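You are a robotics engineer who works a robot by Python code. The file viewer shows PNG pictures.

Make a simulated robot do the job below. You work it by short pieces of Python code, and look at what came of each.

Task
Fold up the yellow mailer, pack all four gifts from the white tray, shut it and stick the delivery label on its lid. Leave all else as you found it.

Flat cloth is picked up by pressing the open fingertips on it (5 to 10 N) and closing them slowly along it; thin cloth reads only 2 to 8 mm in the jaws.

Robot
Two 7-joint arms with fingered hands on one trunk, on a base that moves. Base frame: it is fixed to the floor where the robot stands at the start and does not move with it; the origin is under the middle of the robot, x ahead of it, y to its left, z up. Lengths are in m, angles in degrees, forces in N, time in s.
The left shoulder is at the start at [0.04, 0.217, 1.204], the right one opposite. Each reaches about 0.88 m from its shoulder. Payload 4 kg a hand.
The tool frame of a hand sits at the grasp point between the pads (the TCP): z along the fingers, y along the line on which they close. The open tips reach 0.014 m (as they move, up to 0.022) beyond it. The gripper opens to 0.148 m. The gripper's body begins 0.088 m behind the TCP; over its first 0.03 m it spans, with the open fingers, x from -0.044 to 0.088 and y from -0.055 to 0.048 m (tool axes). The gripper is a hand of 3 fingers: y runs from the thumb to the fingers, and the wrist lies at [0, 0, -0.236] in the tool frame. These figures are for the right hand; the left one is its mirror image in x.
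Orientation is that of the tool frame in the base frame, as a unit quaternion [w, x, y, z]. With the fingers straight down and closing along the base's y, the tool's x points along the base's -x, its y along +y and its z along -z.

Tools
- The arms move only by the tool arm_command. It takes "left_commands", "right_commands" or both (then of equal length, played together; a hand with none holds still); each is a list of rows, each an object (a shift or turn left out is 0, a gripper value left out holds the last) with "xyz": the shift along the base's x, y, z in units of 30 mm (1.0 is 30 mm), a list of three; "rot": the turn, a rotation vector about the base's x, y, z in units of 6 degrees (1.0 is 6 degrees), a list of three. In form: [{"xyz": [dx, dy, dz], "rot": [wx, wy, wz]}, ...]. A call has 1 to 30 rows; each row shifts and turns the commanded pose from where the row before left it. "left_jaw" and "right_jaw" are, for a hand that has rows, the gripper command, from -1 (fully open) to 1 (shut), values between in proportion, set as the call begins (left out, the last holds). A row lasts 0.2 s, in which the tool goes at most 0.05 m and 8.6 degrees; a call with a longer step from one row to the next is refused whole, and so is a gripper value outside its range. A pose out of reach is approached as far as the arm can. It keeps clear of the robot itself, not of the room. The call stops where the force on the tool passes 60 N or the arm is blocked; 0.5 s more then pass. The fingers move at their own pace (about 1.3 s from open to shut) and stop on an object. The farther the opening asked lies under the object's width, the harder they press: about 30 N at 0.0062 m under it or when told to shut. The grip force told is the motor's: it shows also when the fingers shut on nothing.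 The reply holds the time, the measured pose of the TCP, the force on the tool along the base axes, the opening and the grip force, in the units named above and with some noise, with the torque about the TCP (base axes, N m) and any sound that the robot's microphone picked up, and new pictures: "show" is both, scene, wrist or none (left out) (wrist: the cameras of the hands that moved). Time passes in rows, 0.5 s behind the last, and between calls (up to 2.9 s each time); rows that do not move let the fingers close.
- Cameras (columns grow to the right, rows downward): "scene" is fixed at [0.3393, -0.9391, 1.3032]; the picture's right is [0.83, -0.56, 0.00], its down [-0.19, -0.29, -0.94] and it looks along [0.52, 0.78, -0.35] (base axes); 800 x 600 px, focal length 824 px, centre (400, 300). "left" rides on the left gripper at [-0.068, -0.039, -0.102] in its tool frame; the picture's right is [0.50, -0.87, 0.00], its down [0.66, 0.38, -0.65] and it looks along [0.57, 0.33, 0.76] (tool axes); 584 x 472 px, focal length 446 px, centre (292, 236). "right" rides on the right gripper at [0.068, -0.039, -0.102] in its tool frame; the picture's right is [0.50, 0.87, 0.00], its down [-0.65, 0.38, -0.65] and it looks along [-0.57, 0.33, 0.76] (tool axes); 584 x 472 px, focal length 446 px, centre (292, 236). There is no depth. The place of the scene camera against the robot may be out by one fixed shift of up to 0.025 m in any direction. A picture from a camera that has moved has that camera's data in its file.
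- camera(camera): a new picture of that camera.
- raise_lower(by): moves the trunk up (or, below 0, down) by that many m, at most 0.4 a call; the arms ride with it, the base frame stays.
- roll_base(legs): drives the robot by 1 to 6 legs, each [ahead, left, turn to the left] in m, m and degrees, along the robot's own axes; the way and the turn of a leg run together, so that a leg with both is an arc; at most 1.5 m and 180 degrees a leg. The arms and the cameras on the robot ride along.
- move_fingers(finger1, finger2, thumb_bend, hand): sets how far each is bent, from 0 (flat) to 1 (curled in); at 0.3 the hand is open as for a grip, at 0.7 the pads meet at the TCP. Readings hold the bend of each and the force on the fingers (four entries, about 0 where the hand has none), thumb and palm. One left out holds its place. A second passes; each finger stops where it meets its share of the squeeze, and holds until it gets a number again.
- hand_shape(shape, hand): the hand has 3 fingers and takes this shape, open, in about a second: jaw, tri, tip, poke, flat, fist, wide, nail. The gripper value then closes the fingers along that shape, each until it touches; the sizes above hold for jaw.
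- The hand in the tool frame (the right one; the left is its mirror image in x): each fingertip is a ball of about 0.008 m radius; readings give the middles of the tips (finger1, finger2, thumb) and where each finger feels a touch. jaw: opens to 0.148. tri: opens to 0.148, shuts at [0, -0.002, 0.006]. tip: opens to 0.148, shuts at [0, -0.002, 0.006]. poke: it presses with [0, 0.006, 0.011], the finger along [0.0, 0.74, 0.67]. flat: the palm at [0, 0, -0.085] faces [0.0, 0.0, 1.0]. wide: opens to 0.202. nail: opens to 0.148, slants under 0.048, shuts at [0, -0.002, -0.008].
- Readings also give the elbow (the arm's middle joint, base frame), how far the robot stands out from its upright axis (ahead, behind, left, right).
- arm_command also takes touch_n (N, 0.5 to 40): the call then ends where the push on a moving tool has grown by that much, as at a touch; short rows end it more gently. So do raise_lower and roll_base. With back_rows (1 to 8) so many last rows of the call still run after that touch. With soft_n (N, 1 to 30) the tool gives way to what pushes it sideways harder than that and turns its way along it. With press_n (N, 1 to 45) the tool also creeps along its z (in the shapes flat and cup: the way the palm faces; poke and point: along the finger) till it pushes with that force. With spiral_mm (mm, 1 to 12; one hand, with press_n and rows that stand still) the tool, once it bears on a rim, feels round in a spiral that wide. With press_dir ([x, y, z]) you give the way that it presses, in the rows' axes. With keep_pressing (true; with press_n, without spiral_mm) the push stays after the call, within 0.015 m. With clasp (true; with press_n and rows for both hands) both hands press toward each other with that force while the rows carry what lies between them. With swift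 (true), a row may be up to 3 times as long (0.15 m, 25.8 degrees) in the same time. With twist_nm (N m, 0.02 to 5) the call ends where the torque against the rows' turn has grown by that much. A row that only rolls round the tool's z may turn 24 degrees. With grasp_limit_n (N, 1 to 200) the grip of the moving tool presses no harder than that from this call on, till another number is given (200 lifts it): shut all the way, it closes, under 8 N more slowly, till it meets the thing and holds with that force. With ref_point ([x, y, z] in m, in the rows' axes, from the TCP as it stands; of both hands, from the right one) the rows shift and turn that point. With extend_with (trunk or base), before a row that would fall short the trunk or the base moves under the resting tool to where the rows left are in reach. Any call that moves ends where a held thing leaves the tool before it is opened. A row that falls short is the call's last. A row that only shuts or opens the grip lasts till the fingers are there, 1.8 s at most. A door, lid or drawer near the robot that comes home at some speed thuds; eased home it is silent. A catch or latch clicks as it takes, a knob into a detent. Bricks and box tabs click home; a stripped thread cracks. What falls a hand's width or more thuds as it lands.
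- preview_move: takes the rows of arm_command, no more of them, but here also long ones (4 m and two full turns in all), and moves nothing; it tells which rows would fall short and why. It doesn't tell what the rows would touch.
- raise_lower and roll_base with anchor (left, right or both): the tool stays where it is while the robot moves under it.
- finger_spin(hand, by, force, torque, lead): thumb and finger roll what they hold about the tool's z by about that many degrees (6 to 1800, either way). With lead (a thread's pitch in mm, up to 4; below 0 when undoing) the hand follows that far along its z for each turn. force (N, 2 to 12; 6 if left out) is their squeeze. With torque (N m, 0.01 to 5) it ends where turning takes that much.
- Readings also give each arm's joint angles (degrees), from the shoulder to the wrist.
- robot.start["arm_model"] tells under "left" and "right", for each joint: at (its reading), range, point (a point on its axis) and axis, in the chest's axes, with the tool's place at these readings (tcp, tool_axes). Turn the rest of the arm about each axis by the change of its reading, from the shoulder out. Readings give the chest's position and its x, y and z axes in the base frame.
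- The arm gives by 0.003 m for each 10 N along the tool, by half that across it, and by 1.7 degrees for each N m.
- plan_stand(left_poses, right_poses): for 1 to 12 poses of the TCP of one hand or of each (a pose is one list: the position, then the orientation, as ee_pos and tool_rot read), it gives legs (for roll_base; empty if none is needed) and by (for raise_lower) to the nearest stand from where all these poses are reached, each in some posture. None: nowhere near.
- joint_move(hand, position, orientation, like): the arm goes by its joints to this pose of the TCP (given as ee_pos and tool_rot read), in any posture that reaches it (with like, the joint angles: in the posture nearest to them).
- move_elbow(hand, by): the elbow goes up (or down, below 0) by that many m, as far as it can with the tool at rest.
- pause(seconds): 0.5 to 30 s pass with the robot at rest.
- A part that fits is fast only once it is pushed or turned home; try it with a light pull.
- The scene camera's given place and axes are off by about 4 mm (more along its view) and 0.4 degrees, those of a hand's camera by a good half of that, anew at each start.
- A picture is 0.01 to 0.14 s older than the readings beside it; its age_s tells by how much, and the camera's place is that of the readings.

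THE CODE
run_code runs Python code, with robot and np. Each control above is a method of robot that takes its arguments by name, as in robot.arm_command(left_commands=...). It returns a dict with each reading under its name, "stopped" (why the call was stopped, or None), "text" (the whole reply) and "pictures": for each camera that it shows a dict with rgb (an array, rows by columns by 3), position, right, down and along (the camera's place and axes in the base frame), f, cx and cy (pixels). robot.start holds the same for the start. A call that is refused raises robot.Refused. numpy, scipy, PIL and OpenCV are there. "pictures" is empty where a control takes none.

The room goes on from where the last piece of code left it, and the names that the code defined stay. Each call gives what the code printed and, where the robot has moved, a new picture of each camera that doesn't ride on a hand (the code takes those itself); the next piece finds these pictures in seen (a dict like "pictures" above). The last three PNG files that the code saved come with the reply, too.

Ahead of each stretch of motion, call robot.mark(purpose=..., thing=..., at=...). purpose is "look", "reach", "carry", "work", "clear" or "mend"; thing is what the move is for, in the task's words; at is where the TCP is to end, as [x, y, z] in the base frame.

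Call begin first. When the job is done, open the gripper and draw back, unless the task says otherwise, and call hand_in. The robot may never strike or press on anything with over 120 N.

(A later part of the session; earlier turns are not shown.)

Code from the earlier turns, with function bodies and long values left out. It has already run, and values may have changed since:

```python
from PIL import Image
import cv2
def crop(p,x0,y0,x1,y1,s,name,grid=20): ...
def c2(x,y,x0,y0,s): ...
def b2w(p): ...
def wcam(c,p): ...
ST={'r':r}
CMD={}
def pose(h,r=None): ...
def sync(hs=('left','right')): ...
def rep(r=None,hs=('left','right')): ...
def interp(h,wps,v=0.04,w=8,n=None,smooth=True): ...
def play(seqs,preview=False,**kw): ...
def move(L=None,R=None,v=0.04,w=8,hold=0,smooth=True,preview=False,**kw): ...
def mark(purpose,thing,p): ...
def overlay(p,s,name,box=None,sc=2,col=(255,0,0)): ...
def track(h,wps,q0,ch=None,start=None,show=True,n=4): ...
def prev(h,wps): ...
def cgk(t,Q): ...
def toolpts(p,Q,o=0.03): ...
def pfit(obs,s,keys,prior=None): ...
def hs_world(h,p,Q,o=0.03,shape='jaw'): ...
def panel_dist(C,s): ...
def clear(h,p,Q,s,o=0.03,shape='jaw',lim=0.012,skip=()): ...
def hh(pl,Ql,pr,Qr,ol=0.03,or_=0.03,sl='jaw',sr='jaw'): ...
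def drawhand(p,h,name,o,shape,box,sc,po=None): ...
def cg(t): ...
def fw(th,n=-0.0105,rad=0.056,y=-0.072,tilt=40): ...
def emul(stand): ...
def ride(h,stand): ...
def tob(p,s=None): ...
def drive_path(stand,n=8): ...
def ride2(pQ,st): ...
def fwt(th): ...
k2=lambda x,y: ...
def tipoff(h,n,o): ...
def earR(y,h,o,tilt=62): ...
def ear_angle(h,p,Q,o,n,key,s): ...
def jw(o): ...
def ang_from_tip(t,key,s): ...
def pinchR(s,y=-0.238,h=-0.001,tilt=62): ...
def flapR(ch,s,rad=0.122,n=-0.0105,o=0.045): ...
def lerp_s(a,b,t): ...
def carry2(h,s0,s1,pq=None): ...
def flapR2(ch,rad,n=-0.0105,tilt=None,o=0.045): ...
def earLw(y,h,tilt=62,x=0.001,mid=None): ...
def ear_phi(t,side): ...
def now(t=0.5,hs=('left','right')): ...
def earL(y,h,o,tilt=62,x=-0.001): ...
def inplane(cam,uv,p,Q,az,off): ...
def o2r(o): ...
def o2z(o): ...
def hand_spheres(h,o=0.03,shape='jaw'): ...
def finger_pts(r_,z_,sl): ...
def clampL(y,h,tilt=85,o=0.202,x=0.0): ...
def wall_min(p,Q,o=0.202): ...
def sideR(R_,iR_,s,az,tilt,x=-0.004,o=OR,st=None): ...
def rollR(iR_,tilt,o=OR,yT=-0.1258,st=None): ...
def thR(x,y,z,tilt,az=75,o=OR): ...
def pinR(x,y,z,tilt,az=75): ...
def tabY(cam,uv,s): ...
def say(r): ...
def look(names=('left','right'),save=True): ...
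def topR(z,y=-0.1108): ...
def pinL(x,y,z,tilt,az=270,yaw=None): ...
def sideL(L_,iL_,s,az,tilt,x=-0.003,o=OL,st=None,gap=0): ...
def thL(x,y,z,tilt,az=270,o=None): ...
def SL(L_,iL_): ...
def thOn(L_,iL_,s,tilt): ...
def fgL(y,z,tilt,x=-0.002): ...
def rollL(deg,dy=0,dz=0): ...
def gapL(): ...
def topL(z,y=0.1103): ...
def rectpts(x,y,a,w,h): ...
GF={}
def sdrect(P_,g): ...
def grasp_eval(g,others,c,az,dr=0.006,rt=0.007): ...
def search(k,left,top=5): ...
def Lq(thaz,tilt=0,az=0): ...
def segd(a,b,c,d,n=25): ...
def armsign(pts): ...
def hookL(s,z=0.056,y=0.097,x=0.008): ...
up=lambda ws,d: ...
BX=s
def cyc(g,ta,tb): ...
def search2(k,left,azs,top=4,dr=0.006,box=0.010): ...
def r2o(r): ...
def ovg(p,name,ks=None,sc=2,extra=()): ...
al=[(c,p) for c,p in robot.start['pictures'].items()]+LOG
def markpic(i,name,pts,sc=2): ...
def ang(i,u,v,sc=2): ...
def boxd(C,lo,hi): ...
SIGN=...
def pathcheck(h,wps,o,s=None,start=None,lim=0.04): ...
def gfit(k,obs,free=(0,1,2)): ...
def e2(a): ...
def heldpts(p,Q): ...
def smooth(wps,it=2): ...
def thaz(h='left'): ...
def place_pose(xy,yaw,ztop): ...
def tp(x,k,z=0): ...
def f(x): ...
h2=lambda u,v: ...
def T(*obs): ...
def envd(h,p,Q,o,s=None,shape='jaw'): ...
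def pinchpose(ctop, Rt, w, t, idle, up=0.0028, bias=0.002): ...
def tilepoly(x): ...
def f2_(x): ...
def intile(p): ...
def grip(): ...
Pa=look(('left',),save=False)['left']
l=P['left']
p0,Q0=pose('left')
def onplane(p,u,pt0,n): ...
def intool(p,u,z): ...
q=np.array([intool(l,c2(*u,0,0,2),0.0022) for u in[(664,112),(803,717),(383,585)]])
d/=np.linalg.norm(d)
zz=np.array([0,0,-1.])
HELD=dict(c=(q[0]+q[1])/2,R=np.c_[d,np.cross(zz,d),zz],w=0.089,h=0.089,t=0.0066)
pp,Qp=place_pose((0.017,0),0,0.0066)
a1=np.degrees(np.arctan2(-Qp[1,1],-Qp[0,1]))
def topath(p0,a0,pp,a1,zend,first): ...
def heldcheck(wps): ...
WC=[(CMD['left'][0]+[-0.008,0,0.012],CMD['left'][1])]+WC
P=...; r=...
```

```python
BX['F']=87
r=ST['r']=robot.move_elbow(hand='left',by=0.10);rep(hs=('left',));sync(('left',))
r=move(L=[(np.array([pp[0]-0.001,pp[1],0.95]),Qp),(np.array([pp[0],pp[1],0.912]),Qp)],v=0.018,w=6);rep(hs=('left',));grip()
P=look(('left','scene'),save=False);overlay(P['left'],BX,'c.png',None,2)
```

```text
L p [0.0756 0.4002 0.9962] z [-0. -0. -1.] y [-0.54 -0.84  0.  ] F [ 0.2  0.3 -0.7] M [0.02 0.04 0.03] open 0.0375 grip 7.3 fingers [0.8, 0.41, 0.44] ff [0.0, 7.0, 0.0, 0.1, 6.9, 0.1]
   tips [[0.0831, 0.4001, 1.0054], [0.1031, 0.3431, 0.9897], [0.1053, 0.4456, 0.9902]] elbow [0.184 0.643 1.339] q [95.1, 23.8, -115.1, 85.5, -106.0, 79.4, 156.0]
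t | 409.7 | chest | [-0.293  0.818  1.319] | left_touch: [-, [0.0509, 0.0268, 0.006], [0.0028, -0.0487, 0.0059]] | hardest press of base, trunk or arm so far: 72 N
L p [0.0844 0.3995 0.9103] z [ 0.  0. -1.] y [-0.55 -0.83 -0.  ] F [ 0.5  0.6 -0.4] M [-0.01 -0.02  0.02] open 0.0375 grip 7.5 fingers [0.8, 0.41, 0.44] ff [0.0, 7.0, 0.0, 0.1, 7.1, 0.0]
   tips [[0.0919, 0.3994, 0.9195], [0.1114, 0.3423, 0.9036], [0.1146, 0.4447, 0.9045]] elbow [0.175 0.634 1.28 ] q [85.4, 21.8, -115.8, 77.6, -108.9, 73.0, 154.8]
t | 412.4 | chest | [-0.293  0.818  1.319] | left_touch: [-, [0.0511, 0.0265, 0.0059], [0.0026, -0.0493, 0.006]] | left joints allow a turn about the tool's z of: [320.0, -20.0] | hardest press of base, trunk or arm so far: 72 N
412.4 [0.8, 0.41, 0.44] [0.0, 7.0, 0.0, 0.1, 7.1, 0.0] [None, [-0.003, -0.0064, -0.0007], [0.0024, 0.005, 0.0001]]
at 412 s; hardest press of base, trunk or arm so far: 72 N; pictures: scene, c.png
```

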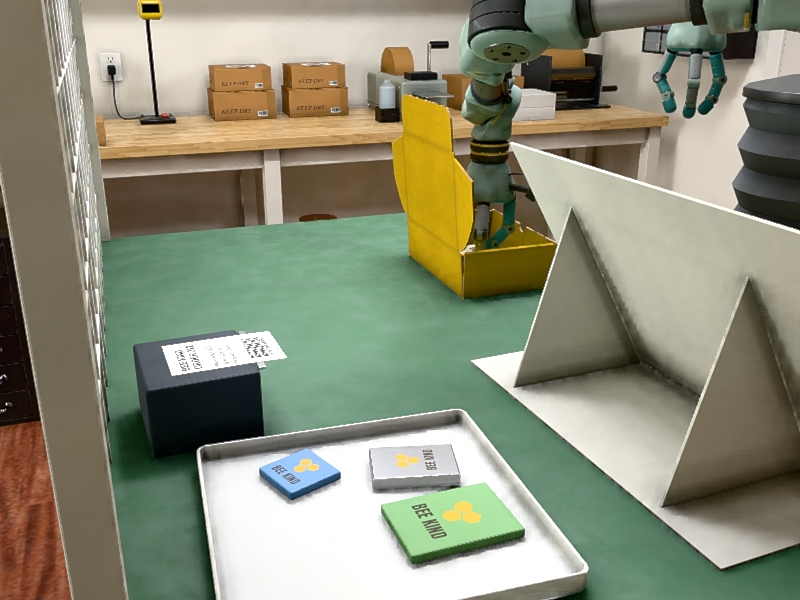

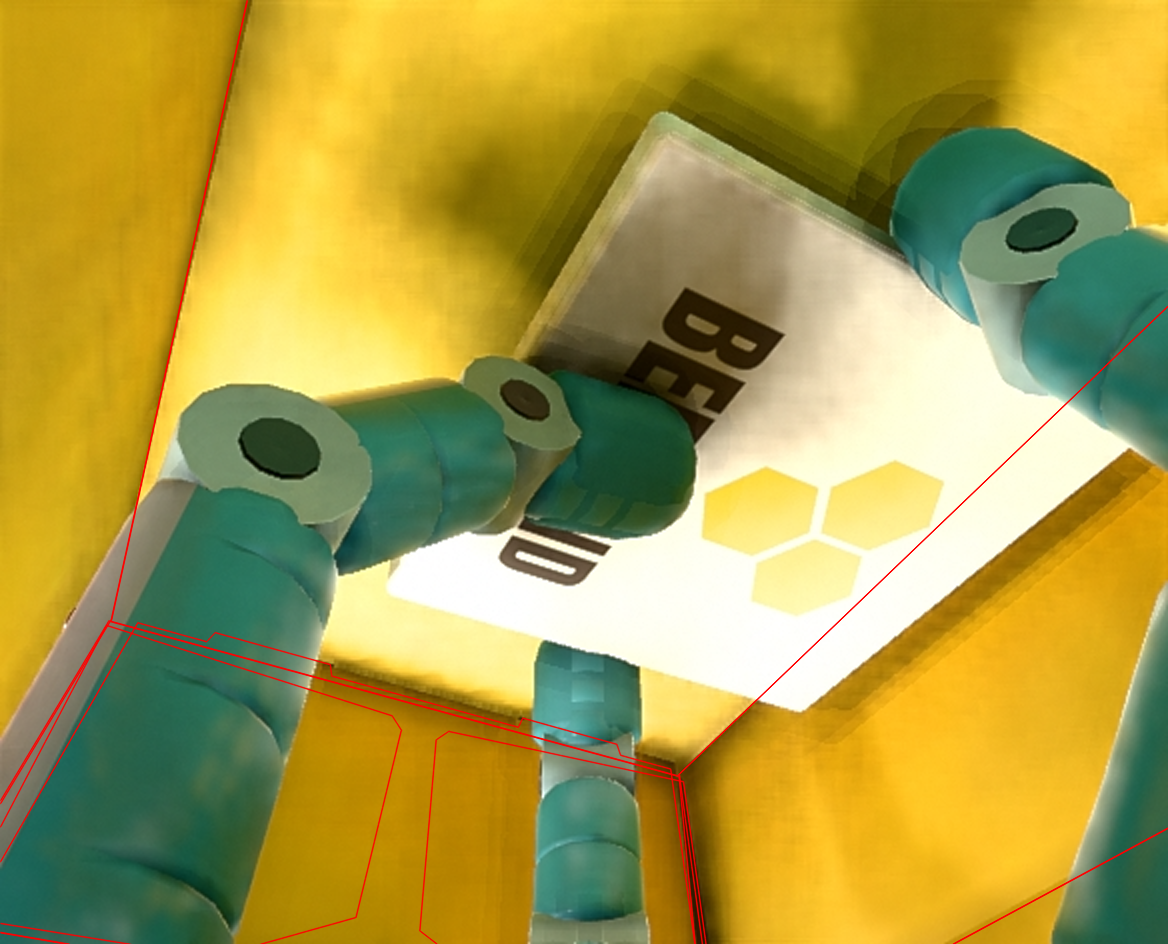

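```python
p0,Q0=CMD['left']
r=play({'left':[(np.r_[p0[:2],z],Q0) for z in [0.907]+list(np.arange(0.904,0.890,-0.002))]},touch_n=2.5);rep(hs=('left',));grip()
p0,Q0=CMD['left']
mark('clear','cream gift',p0+[0,0,0.1])
r=ST['r']=robot.move_fingers(finger2=0.385,thumb_bend=0.385,hand='left');rep(hs=('left',));print(r['left_fingertips'])
P=look(('left','scene'),save=False);overlay(P['left'],BX,'c.png',None,2)
ims=[look(('scene',),save=False)['scene'] for _ in range(4)]
avg=np.mean([i['rgb'].astype(float) for i in ims],0).clip(0,255).astype(np.uint8)
ovg({**P['scene'],'rgb':avg},'b.png',['blue','grey','green'],sc=4);im=np.array(Image.open('b.png'));Image.fromarray(im[1600:2400,960:2400]).save('b.png')
```

```text
L p [0.0841 0.3973 0.8975] z [ 0. -0. -1.] y [-0.55 -0.83 -0.  ] F [ 0.3 -0.4  0.7] M [-0.03 -0.01  0.02] open 0.0416 grip 5.0 fingers [0.8, 0.42, 0.44] ff [0.0, 5.2, 0.1, 0.1, 4.8, 0.1]
   tips [[0.0915, 0.3971, 0.9067], [0.1128, 0.3441, 0.8911], [0.1163, 0.4463, 0.8918]] elbow [0.171 0.635 1.27 ] q [83.8, 21.3, -115.8, 76.3, -109.4, 72.0, 154.8]
t | 414.3 | chest | [-0.293  0.818  1.319] | left_touch: [-, [0.0501, 0.0249, 0.0064], [0.0026, -0.0525, 0.0065]] | left joints allow a turn about the tool's z of: [320.0, -20.0] | hardest press of base, trunk or arm so far: 72 N | stopped in row 7 (left hand): the force on the tool changed by as much as was asked; the commanded pose now lies on the row's line, as far along as the tool got
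414.3 [0.8, 0.42, 0.44] [0.0, 5.2, 0.1, 0.1, 4.8, 0.1] [None, [-0.0032, -0.0036, -0.0001], [0.0028, 0.0061, 0.0008]]
L p [0.0837 0.3975 0.8972] z [ 0.  0. -1.] y [-0.55 -0.83  0.  ] F [-0.4  0.2  0.4] M [0.01 0.   0.01] open 0.0526 grip 0.1 fingers [0.8, 0.38, 0.39] ff [0.0, 0.2, 0.0, 0.0, 0.0, 0.0]
   tips [[0.0912, 0.3974, 0.9064], [0.113, 0.3379, 0.8912], [0.1223, 0.4553, 0.8913]] elbow [0.171 0.633 1.268] q [83.8, 21.2, -115.8, 76.3, -109.4, 72.0, 154.8]
t | 415.5 | chest | [-0.293  0.818  1.319] | left_mean force: [-0.18, -0.05, -0.11] | right_mean force: [0.24, 0.18, 0.26] | hardest press of base, trunk or arm so far: 72 N
[[0.0063, -0.004, -0.0092], [0.0573, 0.0335, 0.006], [0.0003, -0.0695, 0.0059]]
at 416 s; hardest press of base, trunk or arm so far: 72 N; pictures: scene, c.png, b.png
```

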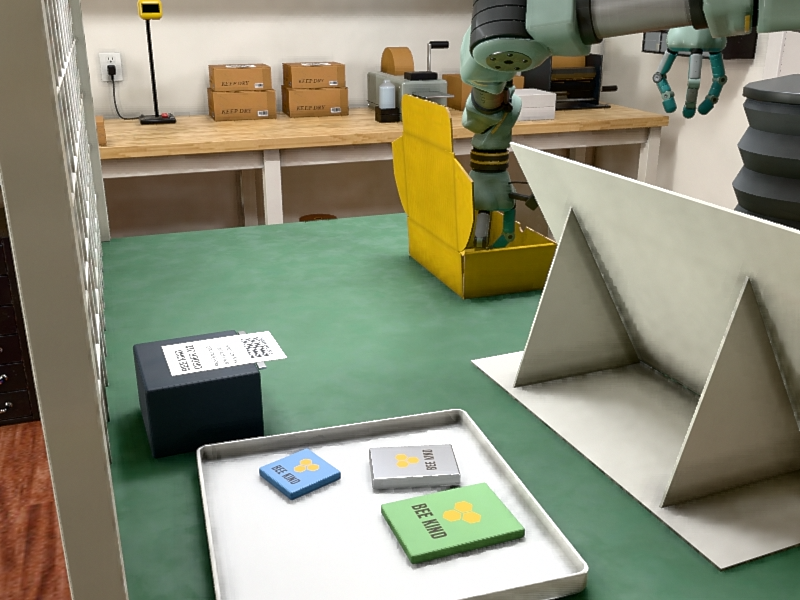

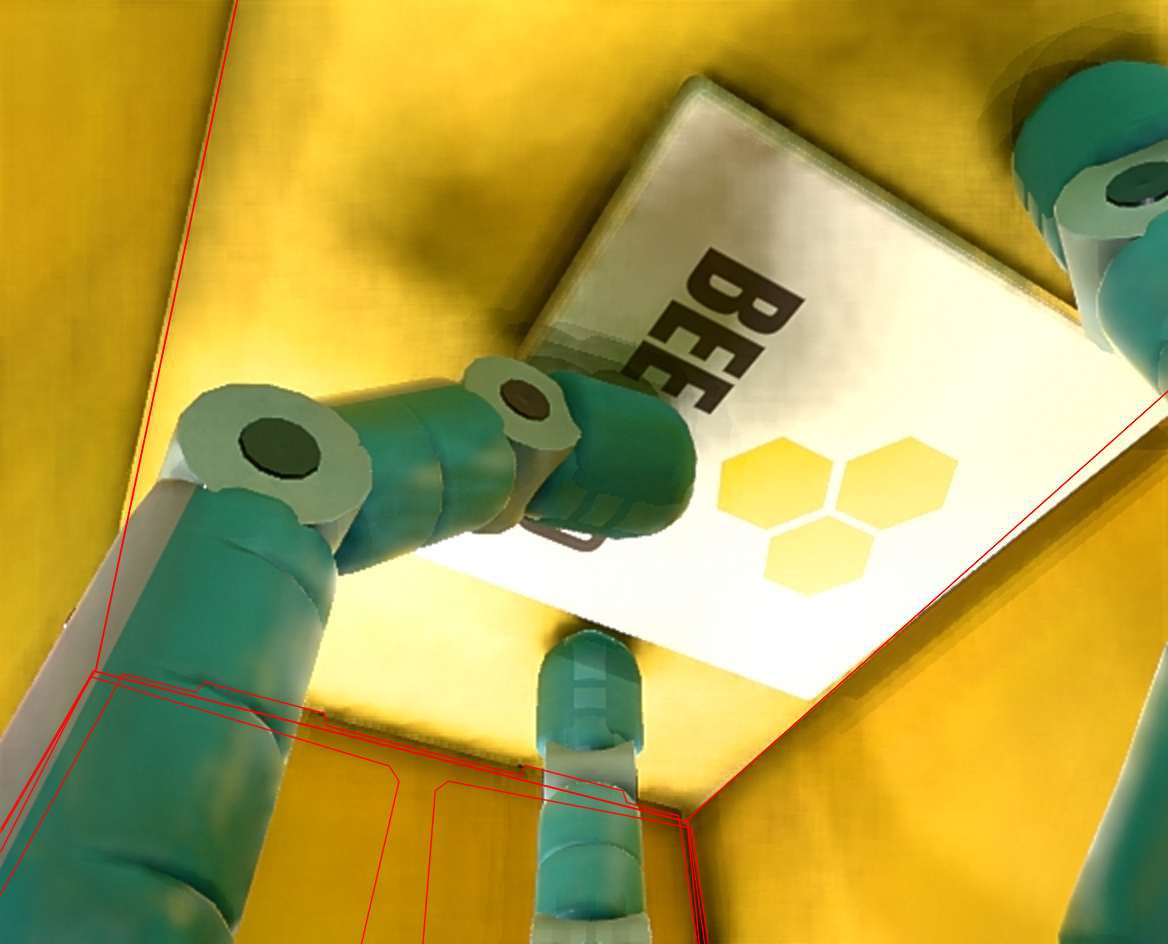

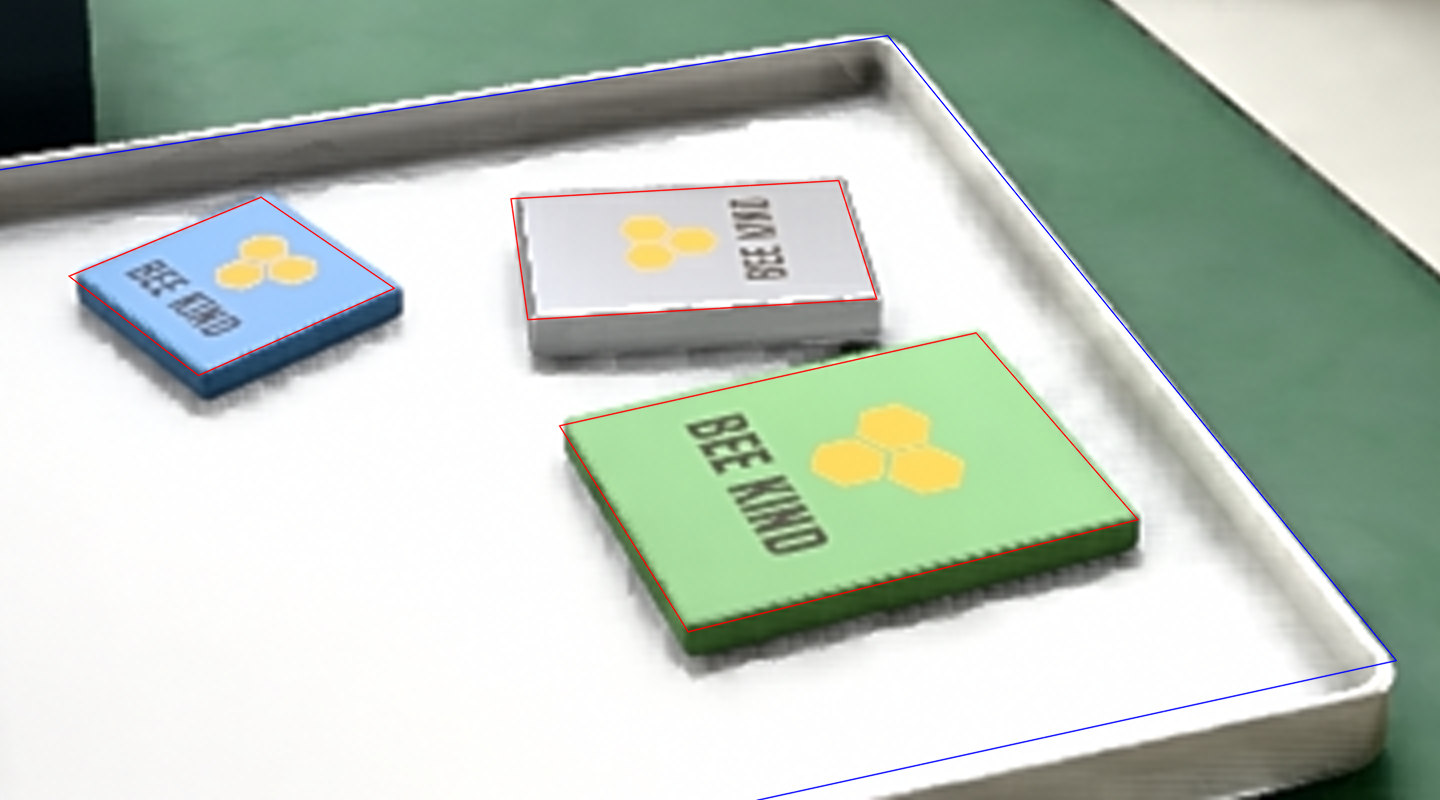

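```python
ZF=0.8837
def gpose(k,idle,w,up,bias=0.002):
    g=GF[k];return pinchpose(np.r_[g[:2],ZF+g[5]],np.eye(3),w,g[5],idle,up,bias)
pg,Qg=gpose('green',91.7,0.0986,0.009);print(pg)
def backpath(p0,a0,pg,a1,zend,last):
    f=lambda t:a0+(a1-a0)*t
    return smooth([(p0,a0),((p0[0]-0.002,p0[1],0.98),a0),((p0[0]-0.025,p0[1]+0.01,1.07),a0),((0.045,0.53,1.15),f(.1)),((0.14,0.605,1.185),f(.25)),((0.26,0.615,1.185),f(.4)),((0.315,0.67,1.105),f(.55))]+[(p,f(t)) for p,t in last]+[((pg[0],pg[1],zend),a1)])
sync(('left',))
WB=backpath(CMD['left'][0],thaz(),pg,-28.3,0.94,[((0.37,0.80,1.04),0.75),((0.40,0.99,1.0),0.95)])
pathcheck('left',WB,[0.0,0.12,0.12],lim=0.05);print(interp('left',WB,0.045,8,0));prev('left',interp('left',WB,0.05,8,29))
print({k:(round(d*1000),n) for k,(d,n) in envd('left',pg,Qg,[0.0,0.12,0.12]).items()})
track('left',WB[3::5]+[WB[-1],(pg,Qg)],ST['r']['left_joint angles']);
```

```text
[0.4026 1.0494 0.8987]
left box 13 f12 [0.08 0.4  0.91] | rim 26 f2tip [0.4  1.05 0.94]
26
every row is in reach
left fingertips at the last pose, as now bent (base frame): [[0.679, -0.507, 0.95], [0.74, -0.494, 0.935], [0.626, -0.468, 0.935]]
{'shelf': (181, 'wrist'), 'printer': (188, 'th1'), 'label': (210, 'th1'), 'grid': (174, 'cam'), 'sign': (107, 'f20'), 'box': (470, 'wrist'), 'rim': (3, 'f20')}
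l [0.073 0.401 1.014] err 0.0 q [  89.   25. -102.   85. -117.   93.  151.] elb [0.19 0.65 1.31] wr [0.07 0.4  1.25]
l [0.05  0.484 1.12 ] err 0.0 q [  96.   35.  -92.  109. -120.  110.  151.] elb [0.23 0.7  1.35] wr [0.05 0.48 1.36]
l [0.13  0.592 1.178] err 0.0 q [ 108.   56.  -94.  121. -115.  116.  125.] elb [0.27 0.83 1.39] wr [0.13 0.59 1.41]
l [0.263 0.625 1.17 ] err 0.0 q [ 113.   67. -105.  105. -118.  116.   81.] elb [0.28 0.9  1.38] wr [0.26 0.62 1.41]
l [0.336 0.719 1.081] err 0.0 q [ 104.   82. -106.  103. -122.  105.   52.] elb [0.27 0.99 1.33] wr [0.34 0.72 1.32]
l [0.389 0.919 1.015] err 0.0 q [  90.  105. -103.   96. -119.   92.    8.] elb [0.2  1.12 1.31] wr [0.39 0.92 1.25]
l [0.403 1.049 0.94 ] err 0.0 q [  85.  110. -117.   80. -101.   69.  -18.] elb [0.18 1.14 1.32] wr [0.4  1.05 1.18]
l [0.403 1.049 0.899] err 0.0 q [  74.  103. -122.   76.  -84.   53.  -17.] elb [0.21 1.11 1.32] wr [0.4  1.05 1.13]
at 416 s; hardest press of base, trunk or arm so far: 72 N; pictures: scene
```

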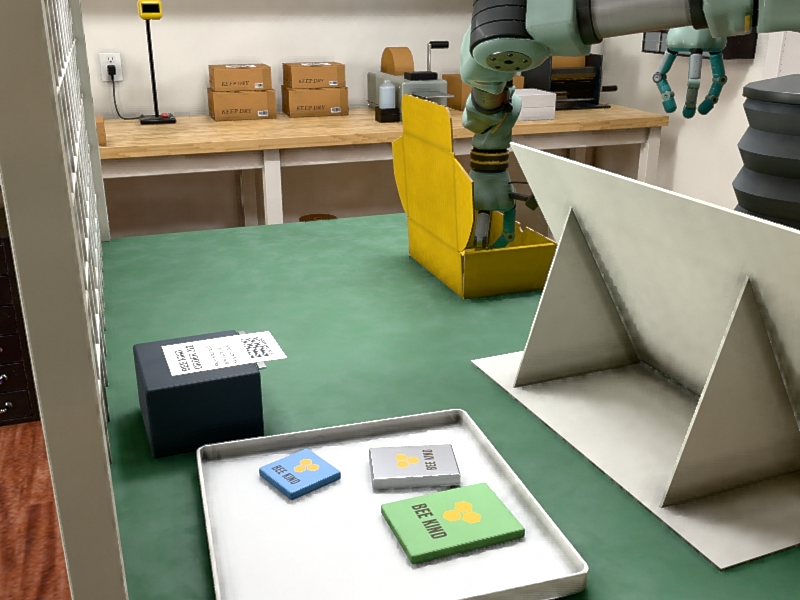

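```python
q62,q65,q82,q57=[wcam(*al[i]) for i in(62,65,82,57)]
print('board corner',T((q62,h2(411,527)),(q65,h2(853,648))))
print('orange spool',T((q62,h2(658,706)),(q82,h2(912,632))))
print('white spool',T((q62,h2(774,729)),(q57,h2(704,717)),(q82,h2(1056,638))))
print('foil box',T((q62,h2(500,670)),(q65,h2(925,835))))
print('pink',T((q62,h2(828,385)),(q82,h2(1010,315))))
markpic(62,'a.png',[(x,y,1.32) for x in(0.1,0.18,0.26) for y in(1.14,1.24)]+[(0.18,1.2,1.24),(0.18,1.2,1.42)]);
```

```text
board corner (array([0.5271, 1.77  , 1.3858]), [[0.3, -1.1], [-0.3, 1.2]])
orange spool (array([-0.0875,  1.5254,  1.5641]), [[-0.1, -0.1], [0.1, 0.1]])
white spool (array([-0.327 ,  1.5701,  1.5612]), [[-0.6, -0.2], [0.2, 0.2], [0.5, -0.0]])
foil box (array([0.2342, 1.5568, 1.5958]), [[-0.2, 2.0], [0.4, -2.3]])
pink (array([-0.0444,  0.4989,  0.9652]), [[4.3, 3.7], [-7.2, -3.7]])
at 416 s; hardest press of base, trunk or arm so far: 72 N; pictures: a.png
```

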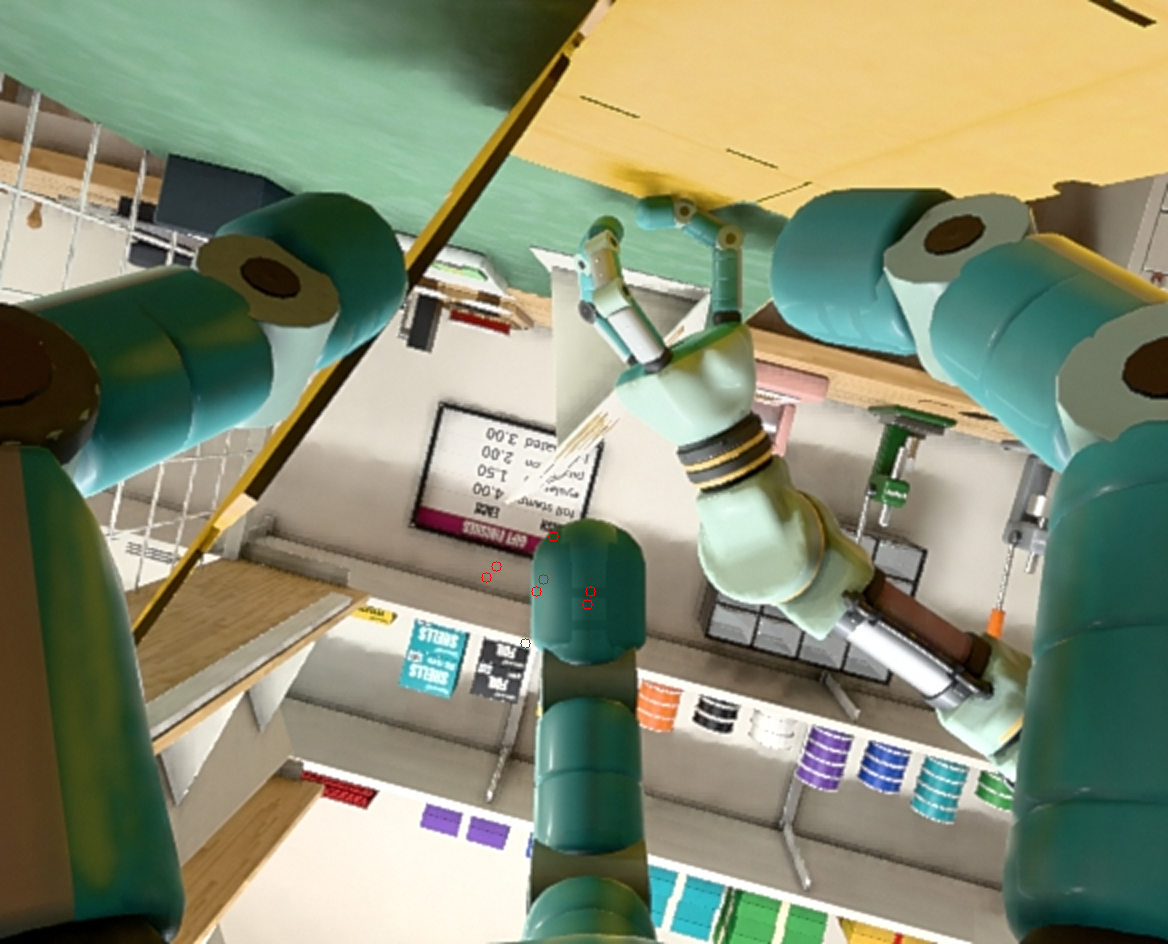

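```python
mark('reach','green gift',pg)
r=play({'left':interp('left',WB,0.042,8)});rep(hs=('left',));print(r['left_fingertips'])
P=look(('left','scene'),save=False);ovg(P['left'],'c.png',['blue','grey','green'])
```

```text
L p [0.4    1.0503 0.9421] z [-0.  0. -1.] y [-0.88  0.47  0.01] F [ 0.2  0.9 -0.2] M [0.01 0.01 0.03] open 0.0532 grip 0.1 fingers [0.8, 0.38, 0.39] ff [0.1, 0.0, 0.0, 0.0, 0.0, 0.0]
   tips [[0.4006, 1.0428, 0.9513], [0.3435, 1.0155, 0.9361], [0.4622, 1.0173, 0.9355]] elbow [0.15 1.16 1.25] q [112.0, 117.3, -122.4, 81.3, -125.2, 90.9, -25.2]
t | 422.3 | chest | [-0.294  0.821  1.319] | left joints allow a turn about the tool's z of: [150.0, -220.0] | hardest press of base, trunk or arm so far: 72 N
[[0.0063, -0.004, -0.0092], [0.0573, 0.0335, 0.006], [-0.0001, -0.0704, 0.0062]]
at 422 s; hardest press of base, trunk or arm so far: 72 N; pictures: scene, c.png
```

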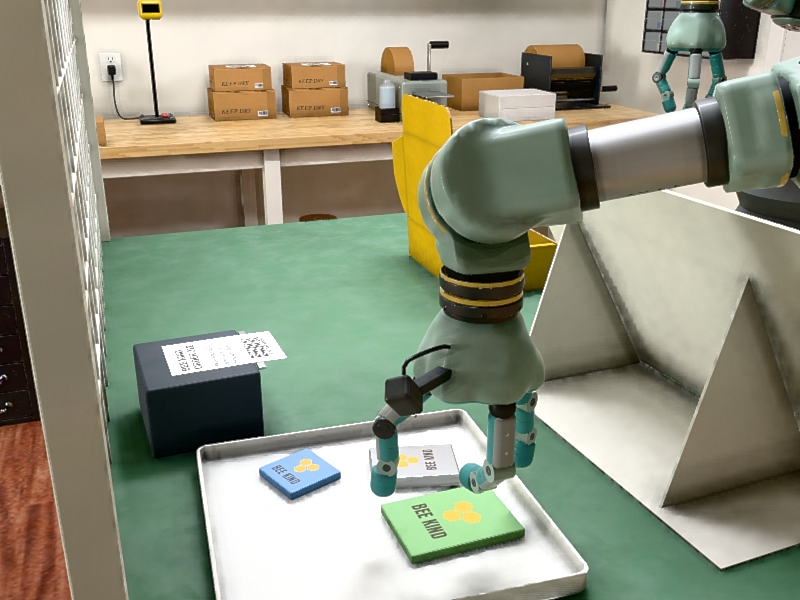

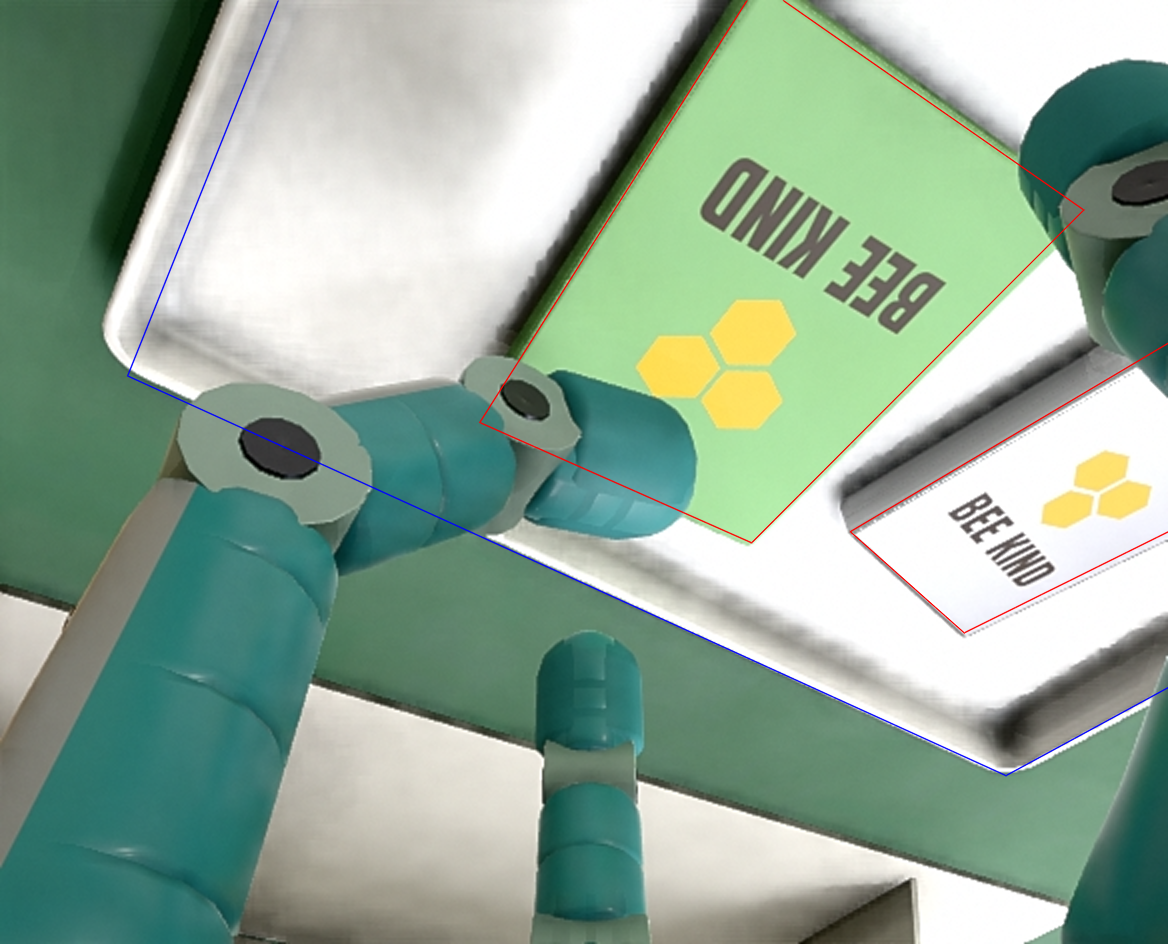

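```python
r=ST['r']=robot.move_elbow(hand='left',by=0.07);sync(('left',));print(b2w(r['left_elbow']).round(3),pose('left')[0])
c=np.array([0.4012,1.0485])
r=move(L=[(np.r_[c,0.915],Qg)],v=0.012,w=6);rep(hs=('left',))
c=c+(c-pose('left')[0][:2])*0.8
r=play({'left':[(np.r_[c,z],Qg) for z in [0.911,0.907]+list(np.arange(0.904,0.890,-0.002))]},touch_n=4);rep(hs=('left',))
P=look(('left','scene'),save=False);ovg(P['left'],'c.png',['blue','grey','green']);crop(P['scene'],340,400,600,600,4,'a.png',20)
```

```text
[0.176 1.146 1.317] [0.3999 1.0498 0.9421]
L p [0.4034 1.05   0.9142] z [ 0.  0. -1.] y [-0.88  0.47 -0.  ] F [1.2 1.1 0.6] M [-0.01  0.03 -0.01] open 0.0532 grip 0.1 fingers [0.8, 0.38, 0.39] ff [0.1, 0.0, 0.0, 0.1, 0.1, 0.0]
   tips [[0.4039, 1.0426, 0.9234], [0.3468, 1.0154, 0.9081], [0.4655, 1.0169, 0.9081]] elbow [0.184 1.138 1.309] q [86.1, 108.1, -123.1, 78.3, -97.3, 63.5, -16.7]
t | 425.0 | chest | [-0.294  0.821  1.318] | left joints allow a turn about the tool's z of: [150.0, -190.0] | hardest press of base, trunk or arm so far: 72 N
L p [0.4017 1.0481 0.8974] z [-0. -0. -1.] y [-0.88  0.47 -0.  ] F [0.2 1.7 1.5] M [-0.07  0.07  0.02] open 0.0532 grip 0.6 fingers [0.8, 0.38, 0.39] ff [0.0, 1.4, 0.1, 0.0, 0.1, 0.0]
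   tips [[0.4023, 1.0407, 0.9066], [0.3447, 1.0119, 0.8915], [0.4638, 1.0149, 0.8913]] elbow [0.191 1.13  1.303] q [87.5, 106.4, -127.5, 76.8, -94.2, 60.0, -16.3]
t | 427.1 | chest | [-0.294  0.821  1.318] | left_touch: [-, [0.0619, 0.0358, 0.0144], -] | left joints allow a turn about the tool's z of: [150.0, -190.0] | hardest press of base, trunk or arm so far: 72 N | stopped in row 8 (left hand): the force on the tool changed by as much as was asked; the commanded pose now lies on the row's line, as far along as the tool got
at 427 s; hardest press of base, trunk or arm so far: 72 N; pictures: scene, c.png, a.png
```

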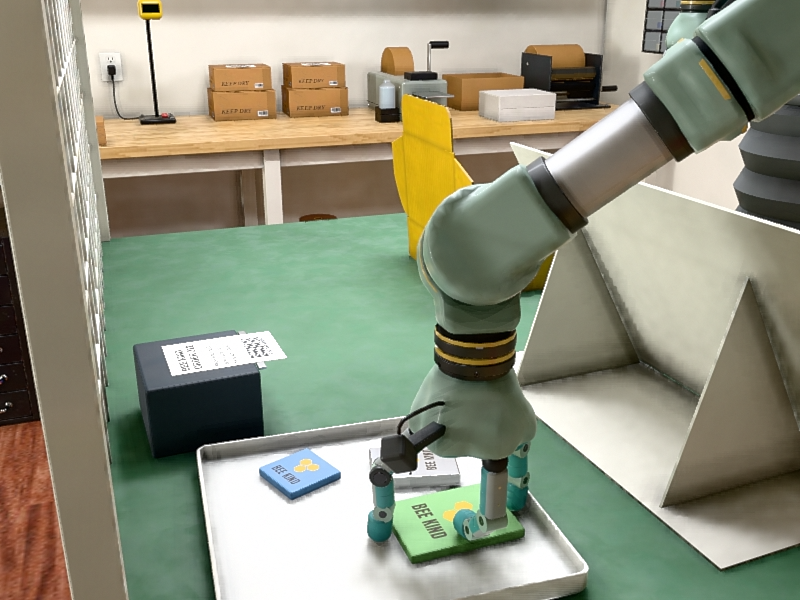

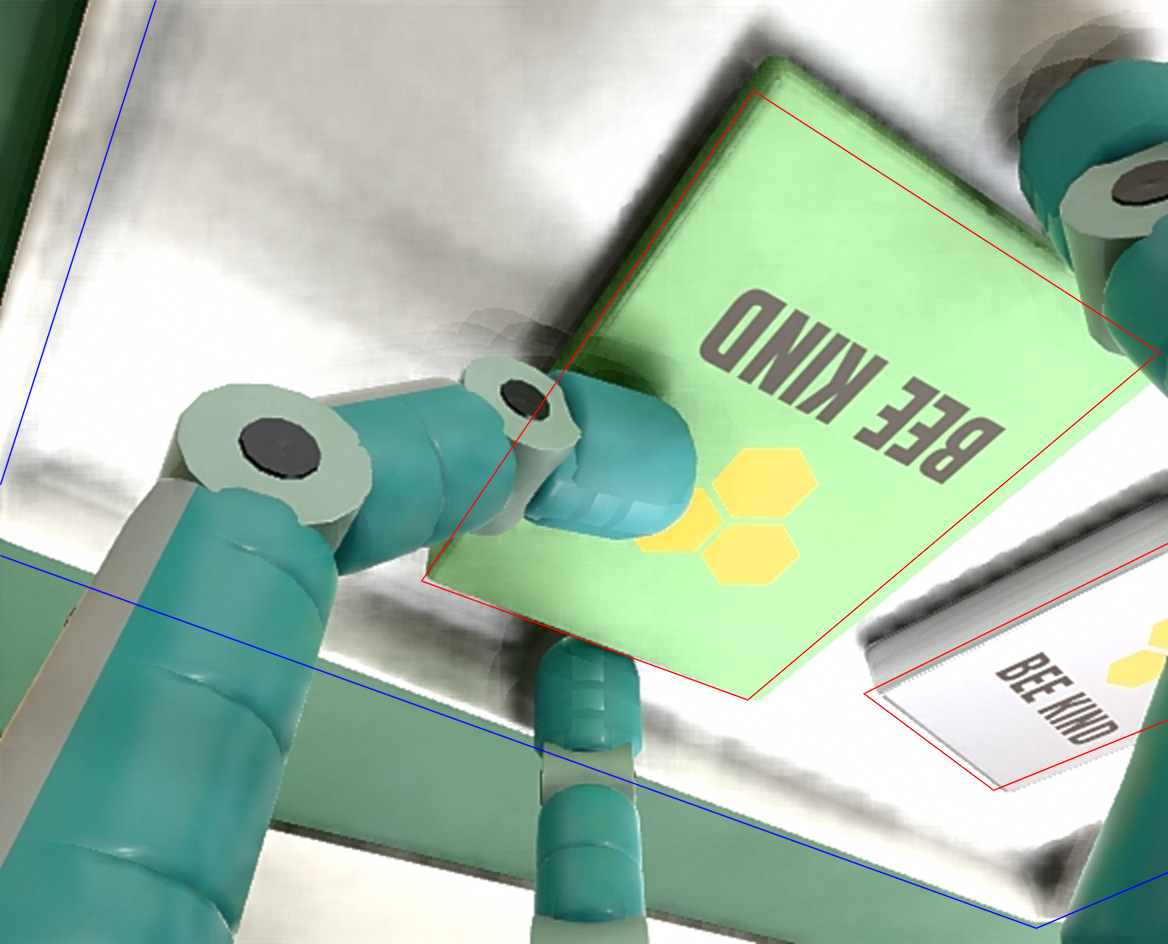

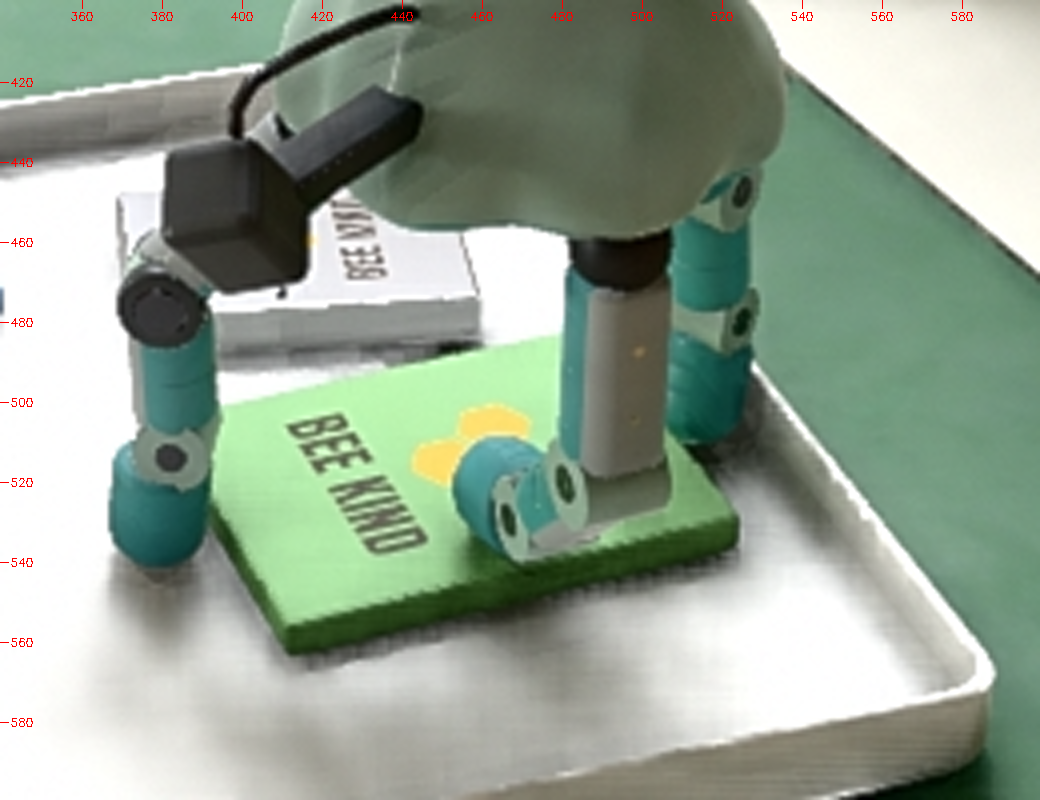

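```python
import inspect
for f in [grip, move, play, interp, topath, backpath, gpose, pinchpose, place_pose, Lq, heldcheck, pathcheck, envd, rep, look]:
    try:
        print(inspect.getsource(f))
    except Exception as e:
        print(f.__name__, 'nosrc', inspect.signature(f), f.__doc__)
print(GF)
print(HELD)
```

```text
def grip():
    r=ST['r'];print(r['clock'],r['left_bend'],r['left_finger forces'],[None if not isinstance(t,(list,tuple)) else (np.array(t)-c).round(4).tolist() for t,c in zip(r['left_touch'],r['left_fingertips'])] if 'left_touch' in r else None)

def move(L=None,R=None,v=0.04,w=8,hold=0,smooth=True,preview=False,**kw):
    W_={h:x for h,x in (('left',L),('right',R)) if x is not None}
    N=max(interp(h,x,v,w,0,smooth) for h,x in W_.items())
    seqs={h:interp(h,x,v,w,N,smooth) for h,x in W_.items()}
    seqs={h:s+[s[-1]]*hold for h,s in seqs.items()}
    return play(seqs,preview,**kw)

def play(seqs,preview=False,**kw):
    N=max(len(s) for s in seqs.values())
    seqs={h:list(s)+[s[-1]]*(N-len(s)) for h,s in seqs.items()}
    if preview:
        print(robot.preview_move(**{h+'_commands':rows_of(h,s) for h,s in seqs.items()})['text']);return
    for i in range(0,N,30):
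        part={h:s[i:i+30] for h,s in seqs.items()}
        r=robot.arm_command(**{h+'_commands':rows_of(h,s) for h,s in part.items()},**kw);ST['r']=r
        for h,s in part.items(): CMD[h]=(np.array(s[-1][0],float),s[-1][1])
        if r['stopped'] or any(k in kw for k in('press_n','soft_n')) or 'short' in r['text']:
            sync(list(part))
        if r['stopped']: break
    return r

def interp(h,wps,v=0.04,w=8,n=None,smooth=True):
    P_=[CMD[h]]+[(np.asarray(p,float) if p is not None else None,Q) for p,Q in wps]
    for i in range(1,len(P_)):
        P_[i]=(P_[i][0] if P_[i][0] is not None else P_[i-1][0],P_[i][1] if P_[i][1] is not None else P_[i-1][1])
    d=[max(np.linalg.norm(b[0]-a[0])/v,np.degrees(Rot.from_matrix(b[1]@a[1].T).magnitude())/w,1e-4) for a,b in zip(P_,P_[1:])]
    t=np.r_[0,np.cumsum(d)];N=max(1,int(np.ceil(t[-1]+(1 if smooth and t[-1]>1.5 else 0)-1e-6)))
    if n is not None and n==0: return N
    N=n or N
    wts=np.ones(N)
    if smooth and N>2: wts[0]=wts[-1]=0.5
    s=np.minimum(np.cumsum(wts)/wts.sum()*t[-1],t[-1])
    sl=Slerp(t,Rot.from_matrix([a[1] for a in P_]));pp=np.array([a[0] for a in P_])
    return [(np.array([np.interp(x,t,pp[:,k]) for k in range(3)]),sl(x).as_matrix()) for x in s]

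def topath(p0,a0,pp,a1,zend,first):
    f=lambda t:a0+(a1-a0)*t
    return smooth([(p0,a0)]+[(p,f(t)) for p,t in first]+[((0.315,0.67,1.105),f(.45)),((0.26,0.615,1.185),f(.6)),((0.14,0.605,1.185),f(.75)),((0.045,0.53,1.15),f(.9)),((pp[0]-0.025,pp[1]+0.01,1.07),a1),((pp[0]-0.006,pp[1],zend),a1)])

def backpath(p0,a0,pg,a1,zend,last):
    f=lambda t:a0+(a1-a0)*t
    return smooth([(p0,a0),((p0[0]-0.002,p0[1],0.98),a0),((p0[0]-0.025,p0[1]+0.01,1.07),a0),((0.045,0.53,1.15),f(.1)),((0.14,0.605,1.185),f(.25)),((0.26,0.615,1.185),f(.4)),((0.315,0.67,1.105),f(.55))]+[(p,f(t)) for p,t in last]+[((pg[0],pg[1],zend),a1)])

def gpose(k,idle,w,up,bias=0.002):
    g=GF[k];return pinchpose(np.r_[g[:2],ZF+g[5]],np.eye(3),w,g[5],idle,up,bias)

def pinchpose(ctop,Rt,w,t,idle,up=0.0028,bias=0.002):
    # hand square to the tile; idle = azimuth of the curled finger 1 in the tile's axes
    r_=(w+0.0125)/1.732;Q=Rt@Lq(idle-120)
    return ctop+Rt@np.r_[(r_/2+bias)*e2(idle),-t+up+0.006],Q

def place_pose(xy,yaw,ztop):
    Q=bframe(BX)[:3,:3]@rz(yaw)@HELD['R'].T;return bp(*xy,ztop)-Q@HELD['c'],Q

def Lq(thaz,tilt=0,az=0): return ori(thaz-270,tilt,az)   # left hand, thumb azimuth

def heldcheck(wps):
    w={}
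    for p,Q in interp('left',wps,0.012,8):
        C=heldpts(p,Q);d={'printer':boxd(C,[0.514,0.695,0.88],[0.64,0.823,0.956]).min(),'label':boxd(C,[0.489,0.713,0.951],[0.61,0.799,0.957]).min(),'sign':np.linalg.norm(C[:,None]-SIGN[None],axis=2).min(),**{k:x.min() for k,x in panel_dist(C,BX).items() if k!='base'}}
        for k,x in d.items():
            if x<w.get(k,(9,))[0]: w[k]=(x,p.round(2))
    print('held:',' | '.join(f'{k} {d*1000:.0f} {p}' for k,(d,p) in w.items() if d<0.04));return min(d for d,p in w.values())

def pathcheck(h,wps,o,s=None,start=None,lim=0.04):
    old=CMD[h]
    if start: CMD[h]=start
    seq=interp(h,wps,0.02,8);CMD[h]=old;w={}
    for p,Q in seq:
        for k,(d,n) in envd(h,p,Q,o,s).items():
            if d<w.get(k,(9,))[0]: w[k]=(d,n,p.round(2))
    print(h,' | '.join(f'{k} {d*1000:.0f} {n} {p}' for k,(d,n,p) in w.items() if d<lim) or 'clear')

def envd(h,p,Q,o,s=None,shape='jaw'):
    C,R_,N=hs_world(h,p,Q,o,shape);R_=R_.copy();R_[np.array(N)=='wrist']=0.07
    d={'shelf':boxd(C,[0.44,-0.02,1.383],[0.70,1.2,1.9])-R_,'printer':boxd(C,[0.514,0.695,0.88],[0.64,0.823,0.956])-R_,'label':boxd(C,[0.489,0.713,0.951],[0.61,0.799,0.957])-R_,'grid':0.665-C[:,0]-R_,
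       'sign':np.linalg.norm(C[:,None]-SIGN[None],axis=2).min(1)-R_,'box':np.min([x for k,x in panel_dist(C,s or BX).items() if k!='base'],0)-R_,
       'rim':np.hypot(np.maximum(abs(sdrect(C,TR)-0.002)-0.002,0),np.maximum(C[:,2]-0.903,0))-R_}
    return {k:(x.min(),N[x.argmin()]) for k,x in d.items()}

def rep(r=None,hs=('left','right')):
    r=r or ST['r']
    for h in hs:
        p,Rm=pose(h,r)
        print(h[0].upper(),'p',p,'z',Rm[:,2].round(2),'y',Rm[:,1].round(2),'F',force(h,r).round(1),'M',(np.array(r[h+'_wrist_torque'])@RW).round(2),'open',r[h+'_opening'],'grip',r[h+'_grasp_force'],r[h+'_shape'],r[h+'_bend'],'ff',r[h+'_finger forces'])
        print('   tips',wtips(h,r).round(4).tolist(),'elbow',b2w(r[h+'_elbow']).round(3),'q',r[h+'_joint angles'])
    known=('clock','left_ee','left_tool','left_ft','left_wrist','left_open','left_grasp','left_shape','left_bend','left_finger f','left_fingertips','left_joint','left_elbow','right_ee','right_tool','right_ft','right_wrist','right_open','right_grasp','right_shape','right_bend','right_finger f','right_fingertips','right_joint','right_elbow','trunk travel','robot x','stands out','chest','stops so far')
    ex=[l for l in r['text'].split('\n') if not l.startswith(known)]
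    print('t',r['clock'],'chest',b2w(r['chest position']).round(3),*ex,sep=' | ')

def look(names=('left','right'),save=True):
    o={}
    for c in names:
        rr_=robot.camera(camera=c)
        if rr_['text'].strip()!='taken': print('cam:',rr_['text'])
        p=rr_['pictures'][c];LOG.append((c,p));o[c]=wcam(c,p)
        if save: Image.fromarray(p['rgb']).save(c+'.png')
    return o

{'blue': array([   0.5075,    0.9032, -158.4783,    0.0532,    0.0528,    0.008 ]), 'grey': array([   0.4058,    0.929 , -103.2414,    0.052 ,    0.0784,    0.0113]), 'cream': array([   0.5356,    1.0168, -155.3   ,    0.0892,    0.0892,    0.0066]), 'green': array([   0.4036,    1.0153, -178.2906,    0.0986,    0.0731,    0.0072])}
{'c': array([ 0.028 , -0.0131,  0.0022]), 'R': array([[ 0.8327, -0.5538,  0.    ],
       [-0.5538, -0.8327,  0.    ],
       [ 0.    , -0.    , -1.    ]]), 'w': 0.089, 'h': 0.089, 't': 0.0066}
at 427 s; hardest press of base, trunk or arm so far: 72 N; pictures: none, as the robot has not moved
```

```python
P=look(('left','scene'))
rep(hs=('left',))
print(CMD['left'][0], thaz(CMD['left'][1]) if 'thaz' in globals() else None)
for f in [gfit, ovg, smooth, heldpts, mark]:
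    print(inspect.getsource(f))
```

```text
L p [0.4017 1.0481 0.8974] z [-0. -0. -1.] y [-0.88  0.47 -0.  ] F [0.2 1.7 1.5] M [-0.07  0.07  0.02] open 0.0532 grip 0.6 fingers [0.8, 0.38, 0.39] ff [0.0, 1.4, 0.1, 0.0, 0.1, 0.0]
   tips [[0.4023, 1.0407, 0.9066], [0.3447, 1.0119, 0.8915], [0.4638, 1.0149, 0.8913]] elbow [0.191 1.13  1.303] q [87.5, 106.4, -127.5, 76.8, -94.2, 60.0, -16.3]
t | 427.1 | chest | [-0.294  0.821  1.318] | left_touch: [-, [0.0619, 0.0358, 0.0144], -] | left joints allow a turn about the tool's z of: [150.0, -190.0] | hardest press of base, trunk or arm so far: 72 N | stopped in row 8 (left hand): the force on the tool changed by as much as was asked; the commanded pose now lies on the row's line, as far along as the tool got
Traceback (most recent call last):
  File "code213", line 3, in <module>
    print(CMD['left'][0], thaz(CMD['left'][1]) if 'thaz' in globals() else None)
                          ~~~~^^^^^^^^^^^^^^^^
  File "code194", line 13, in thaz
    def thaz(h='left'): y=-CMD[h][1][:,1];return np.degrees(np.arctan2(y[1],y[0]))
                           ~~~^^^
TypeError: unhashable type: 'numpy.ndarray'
at 427 s; hardest press of base, trunk or arm so far: 72 N; pictures: left.png, scene.png
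```

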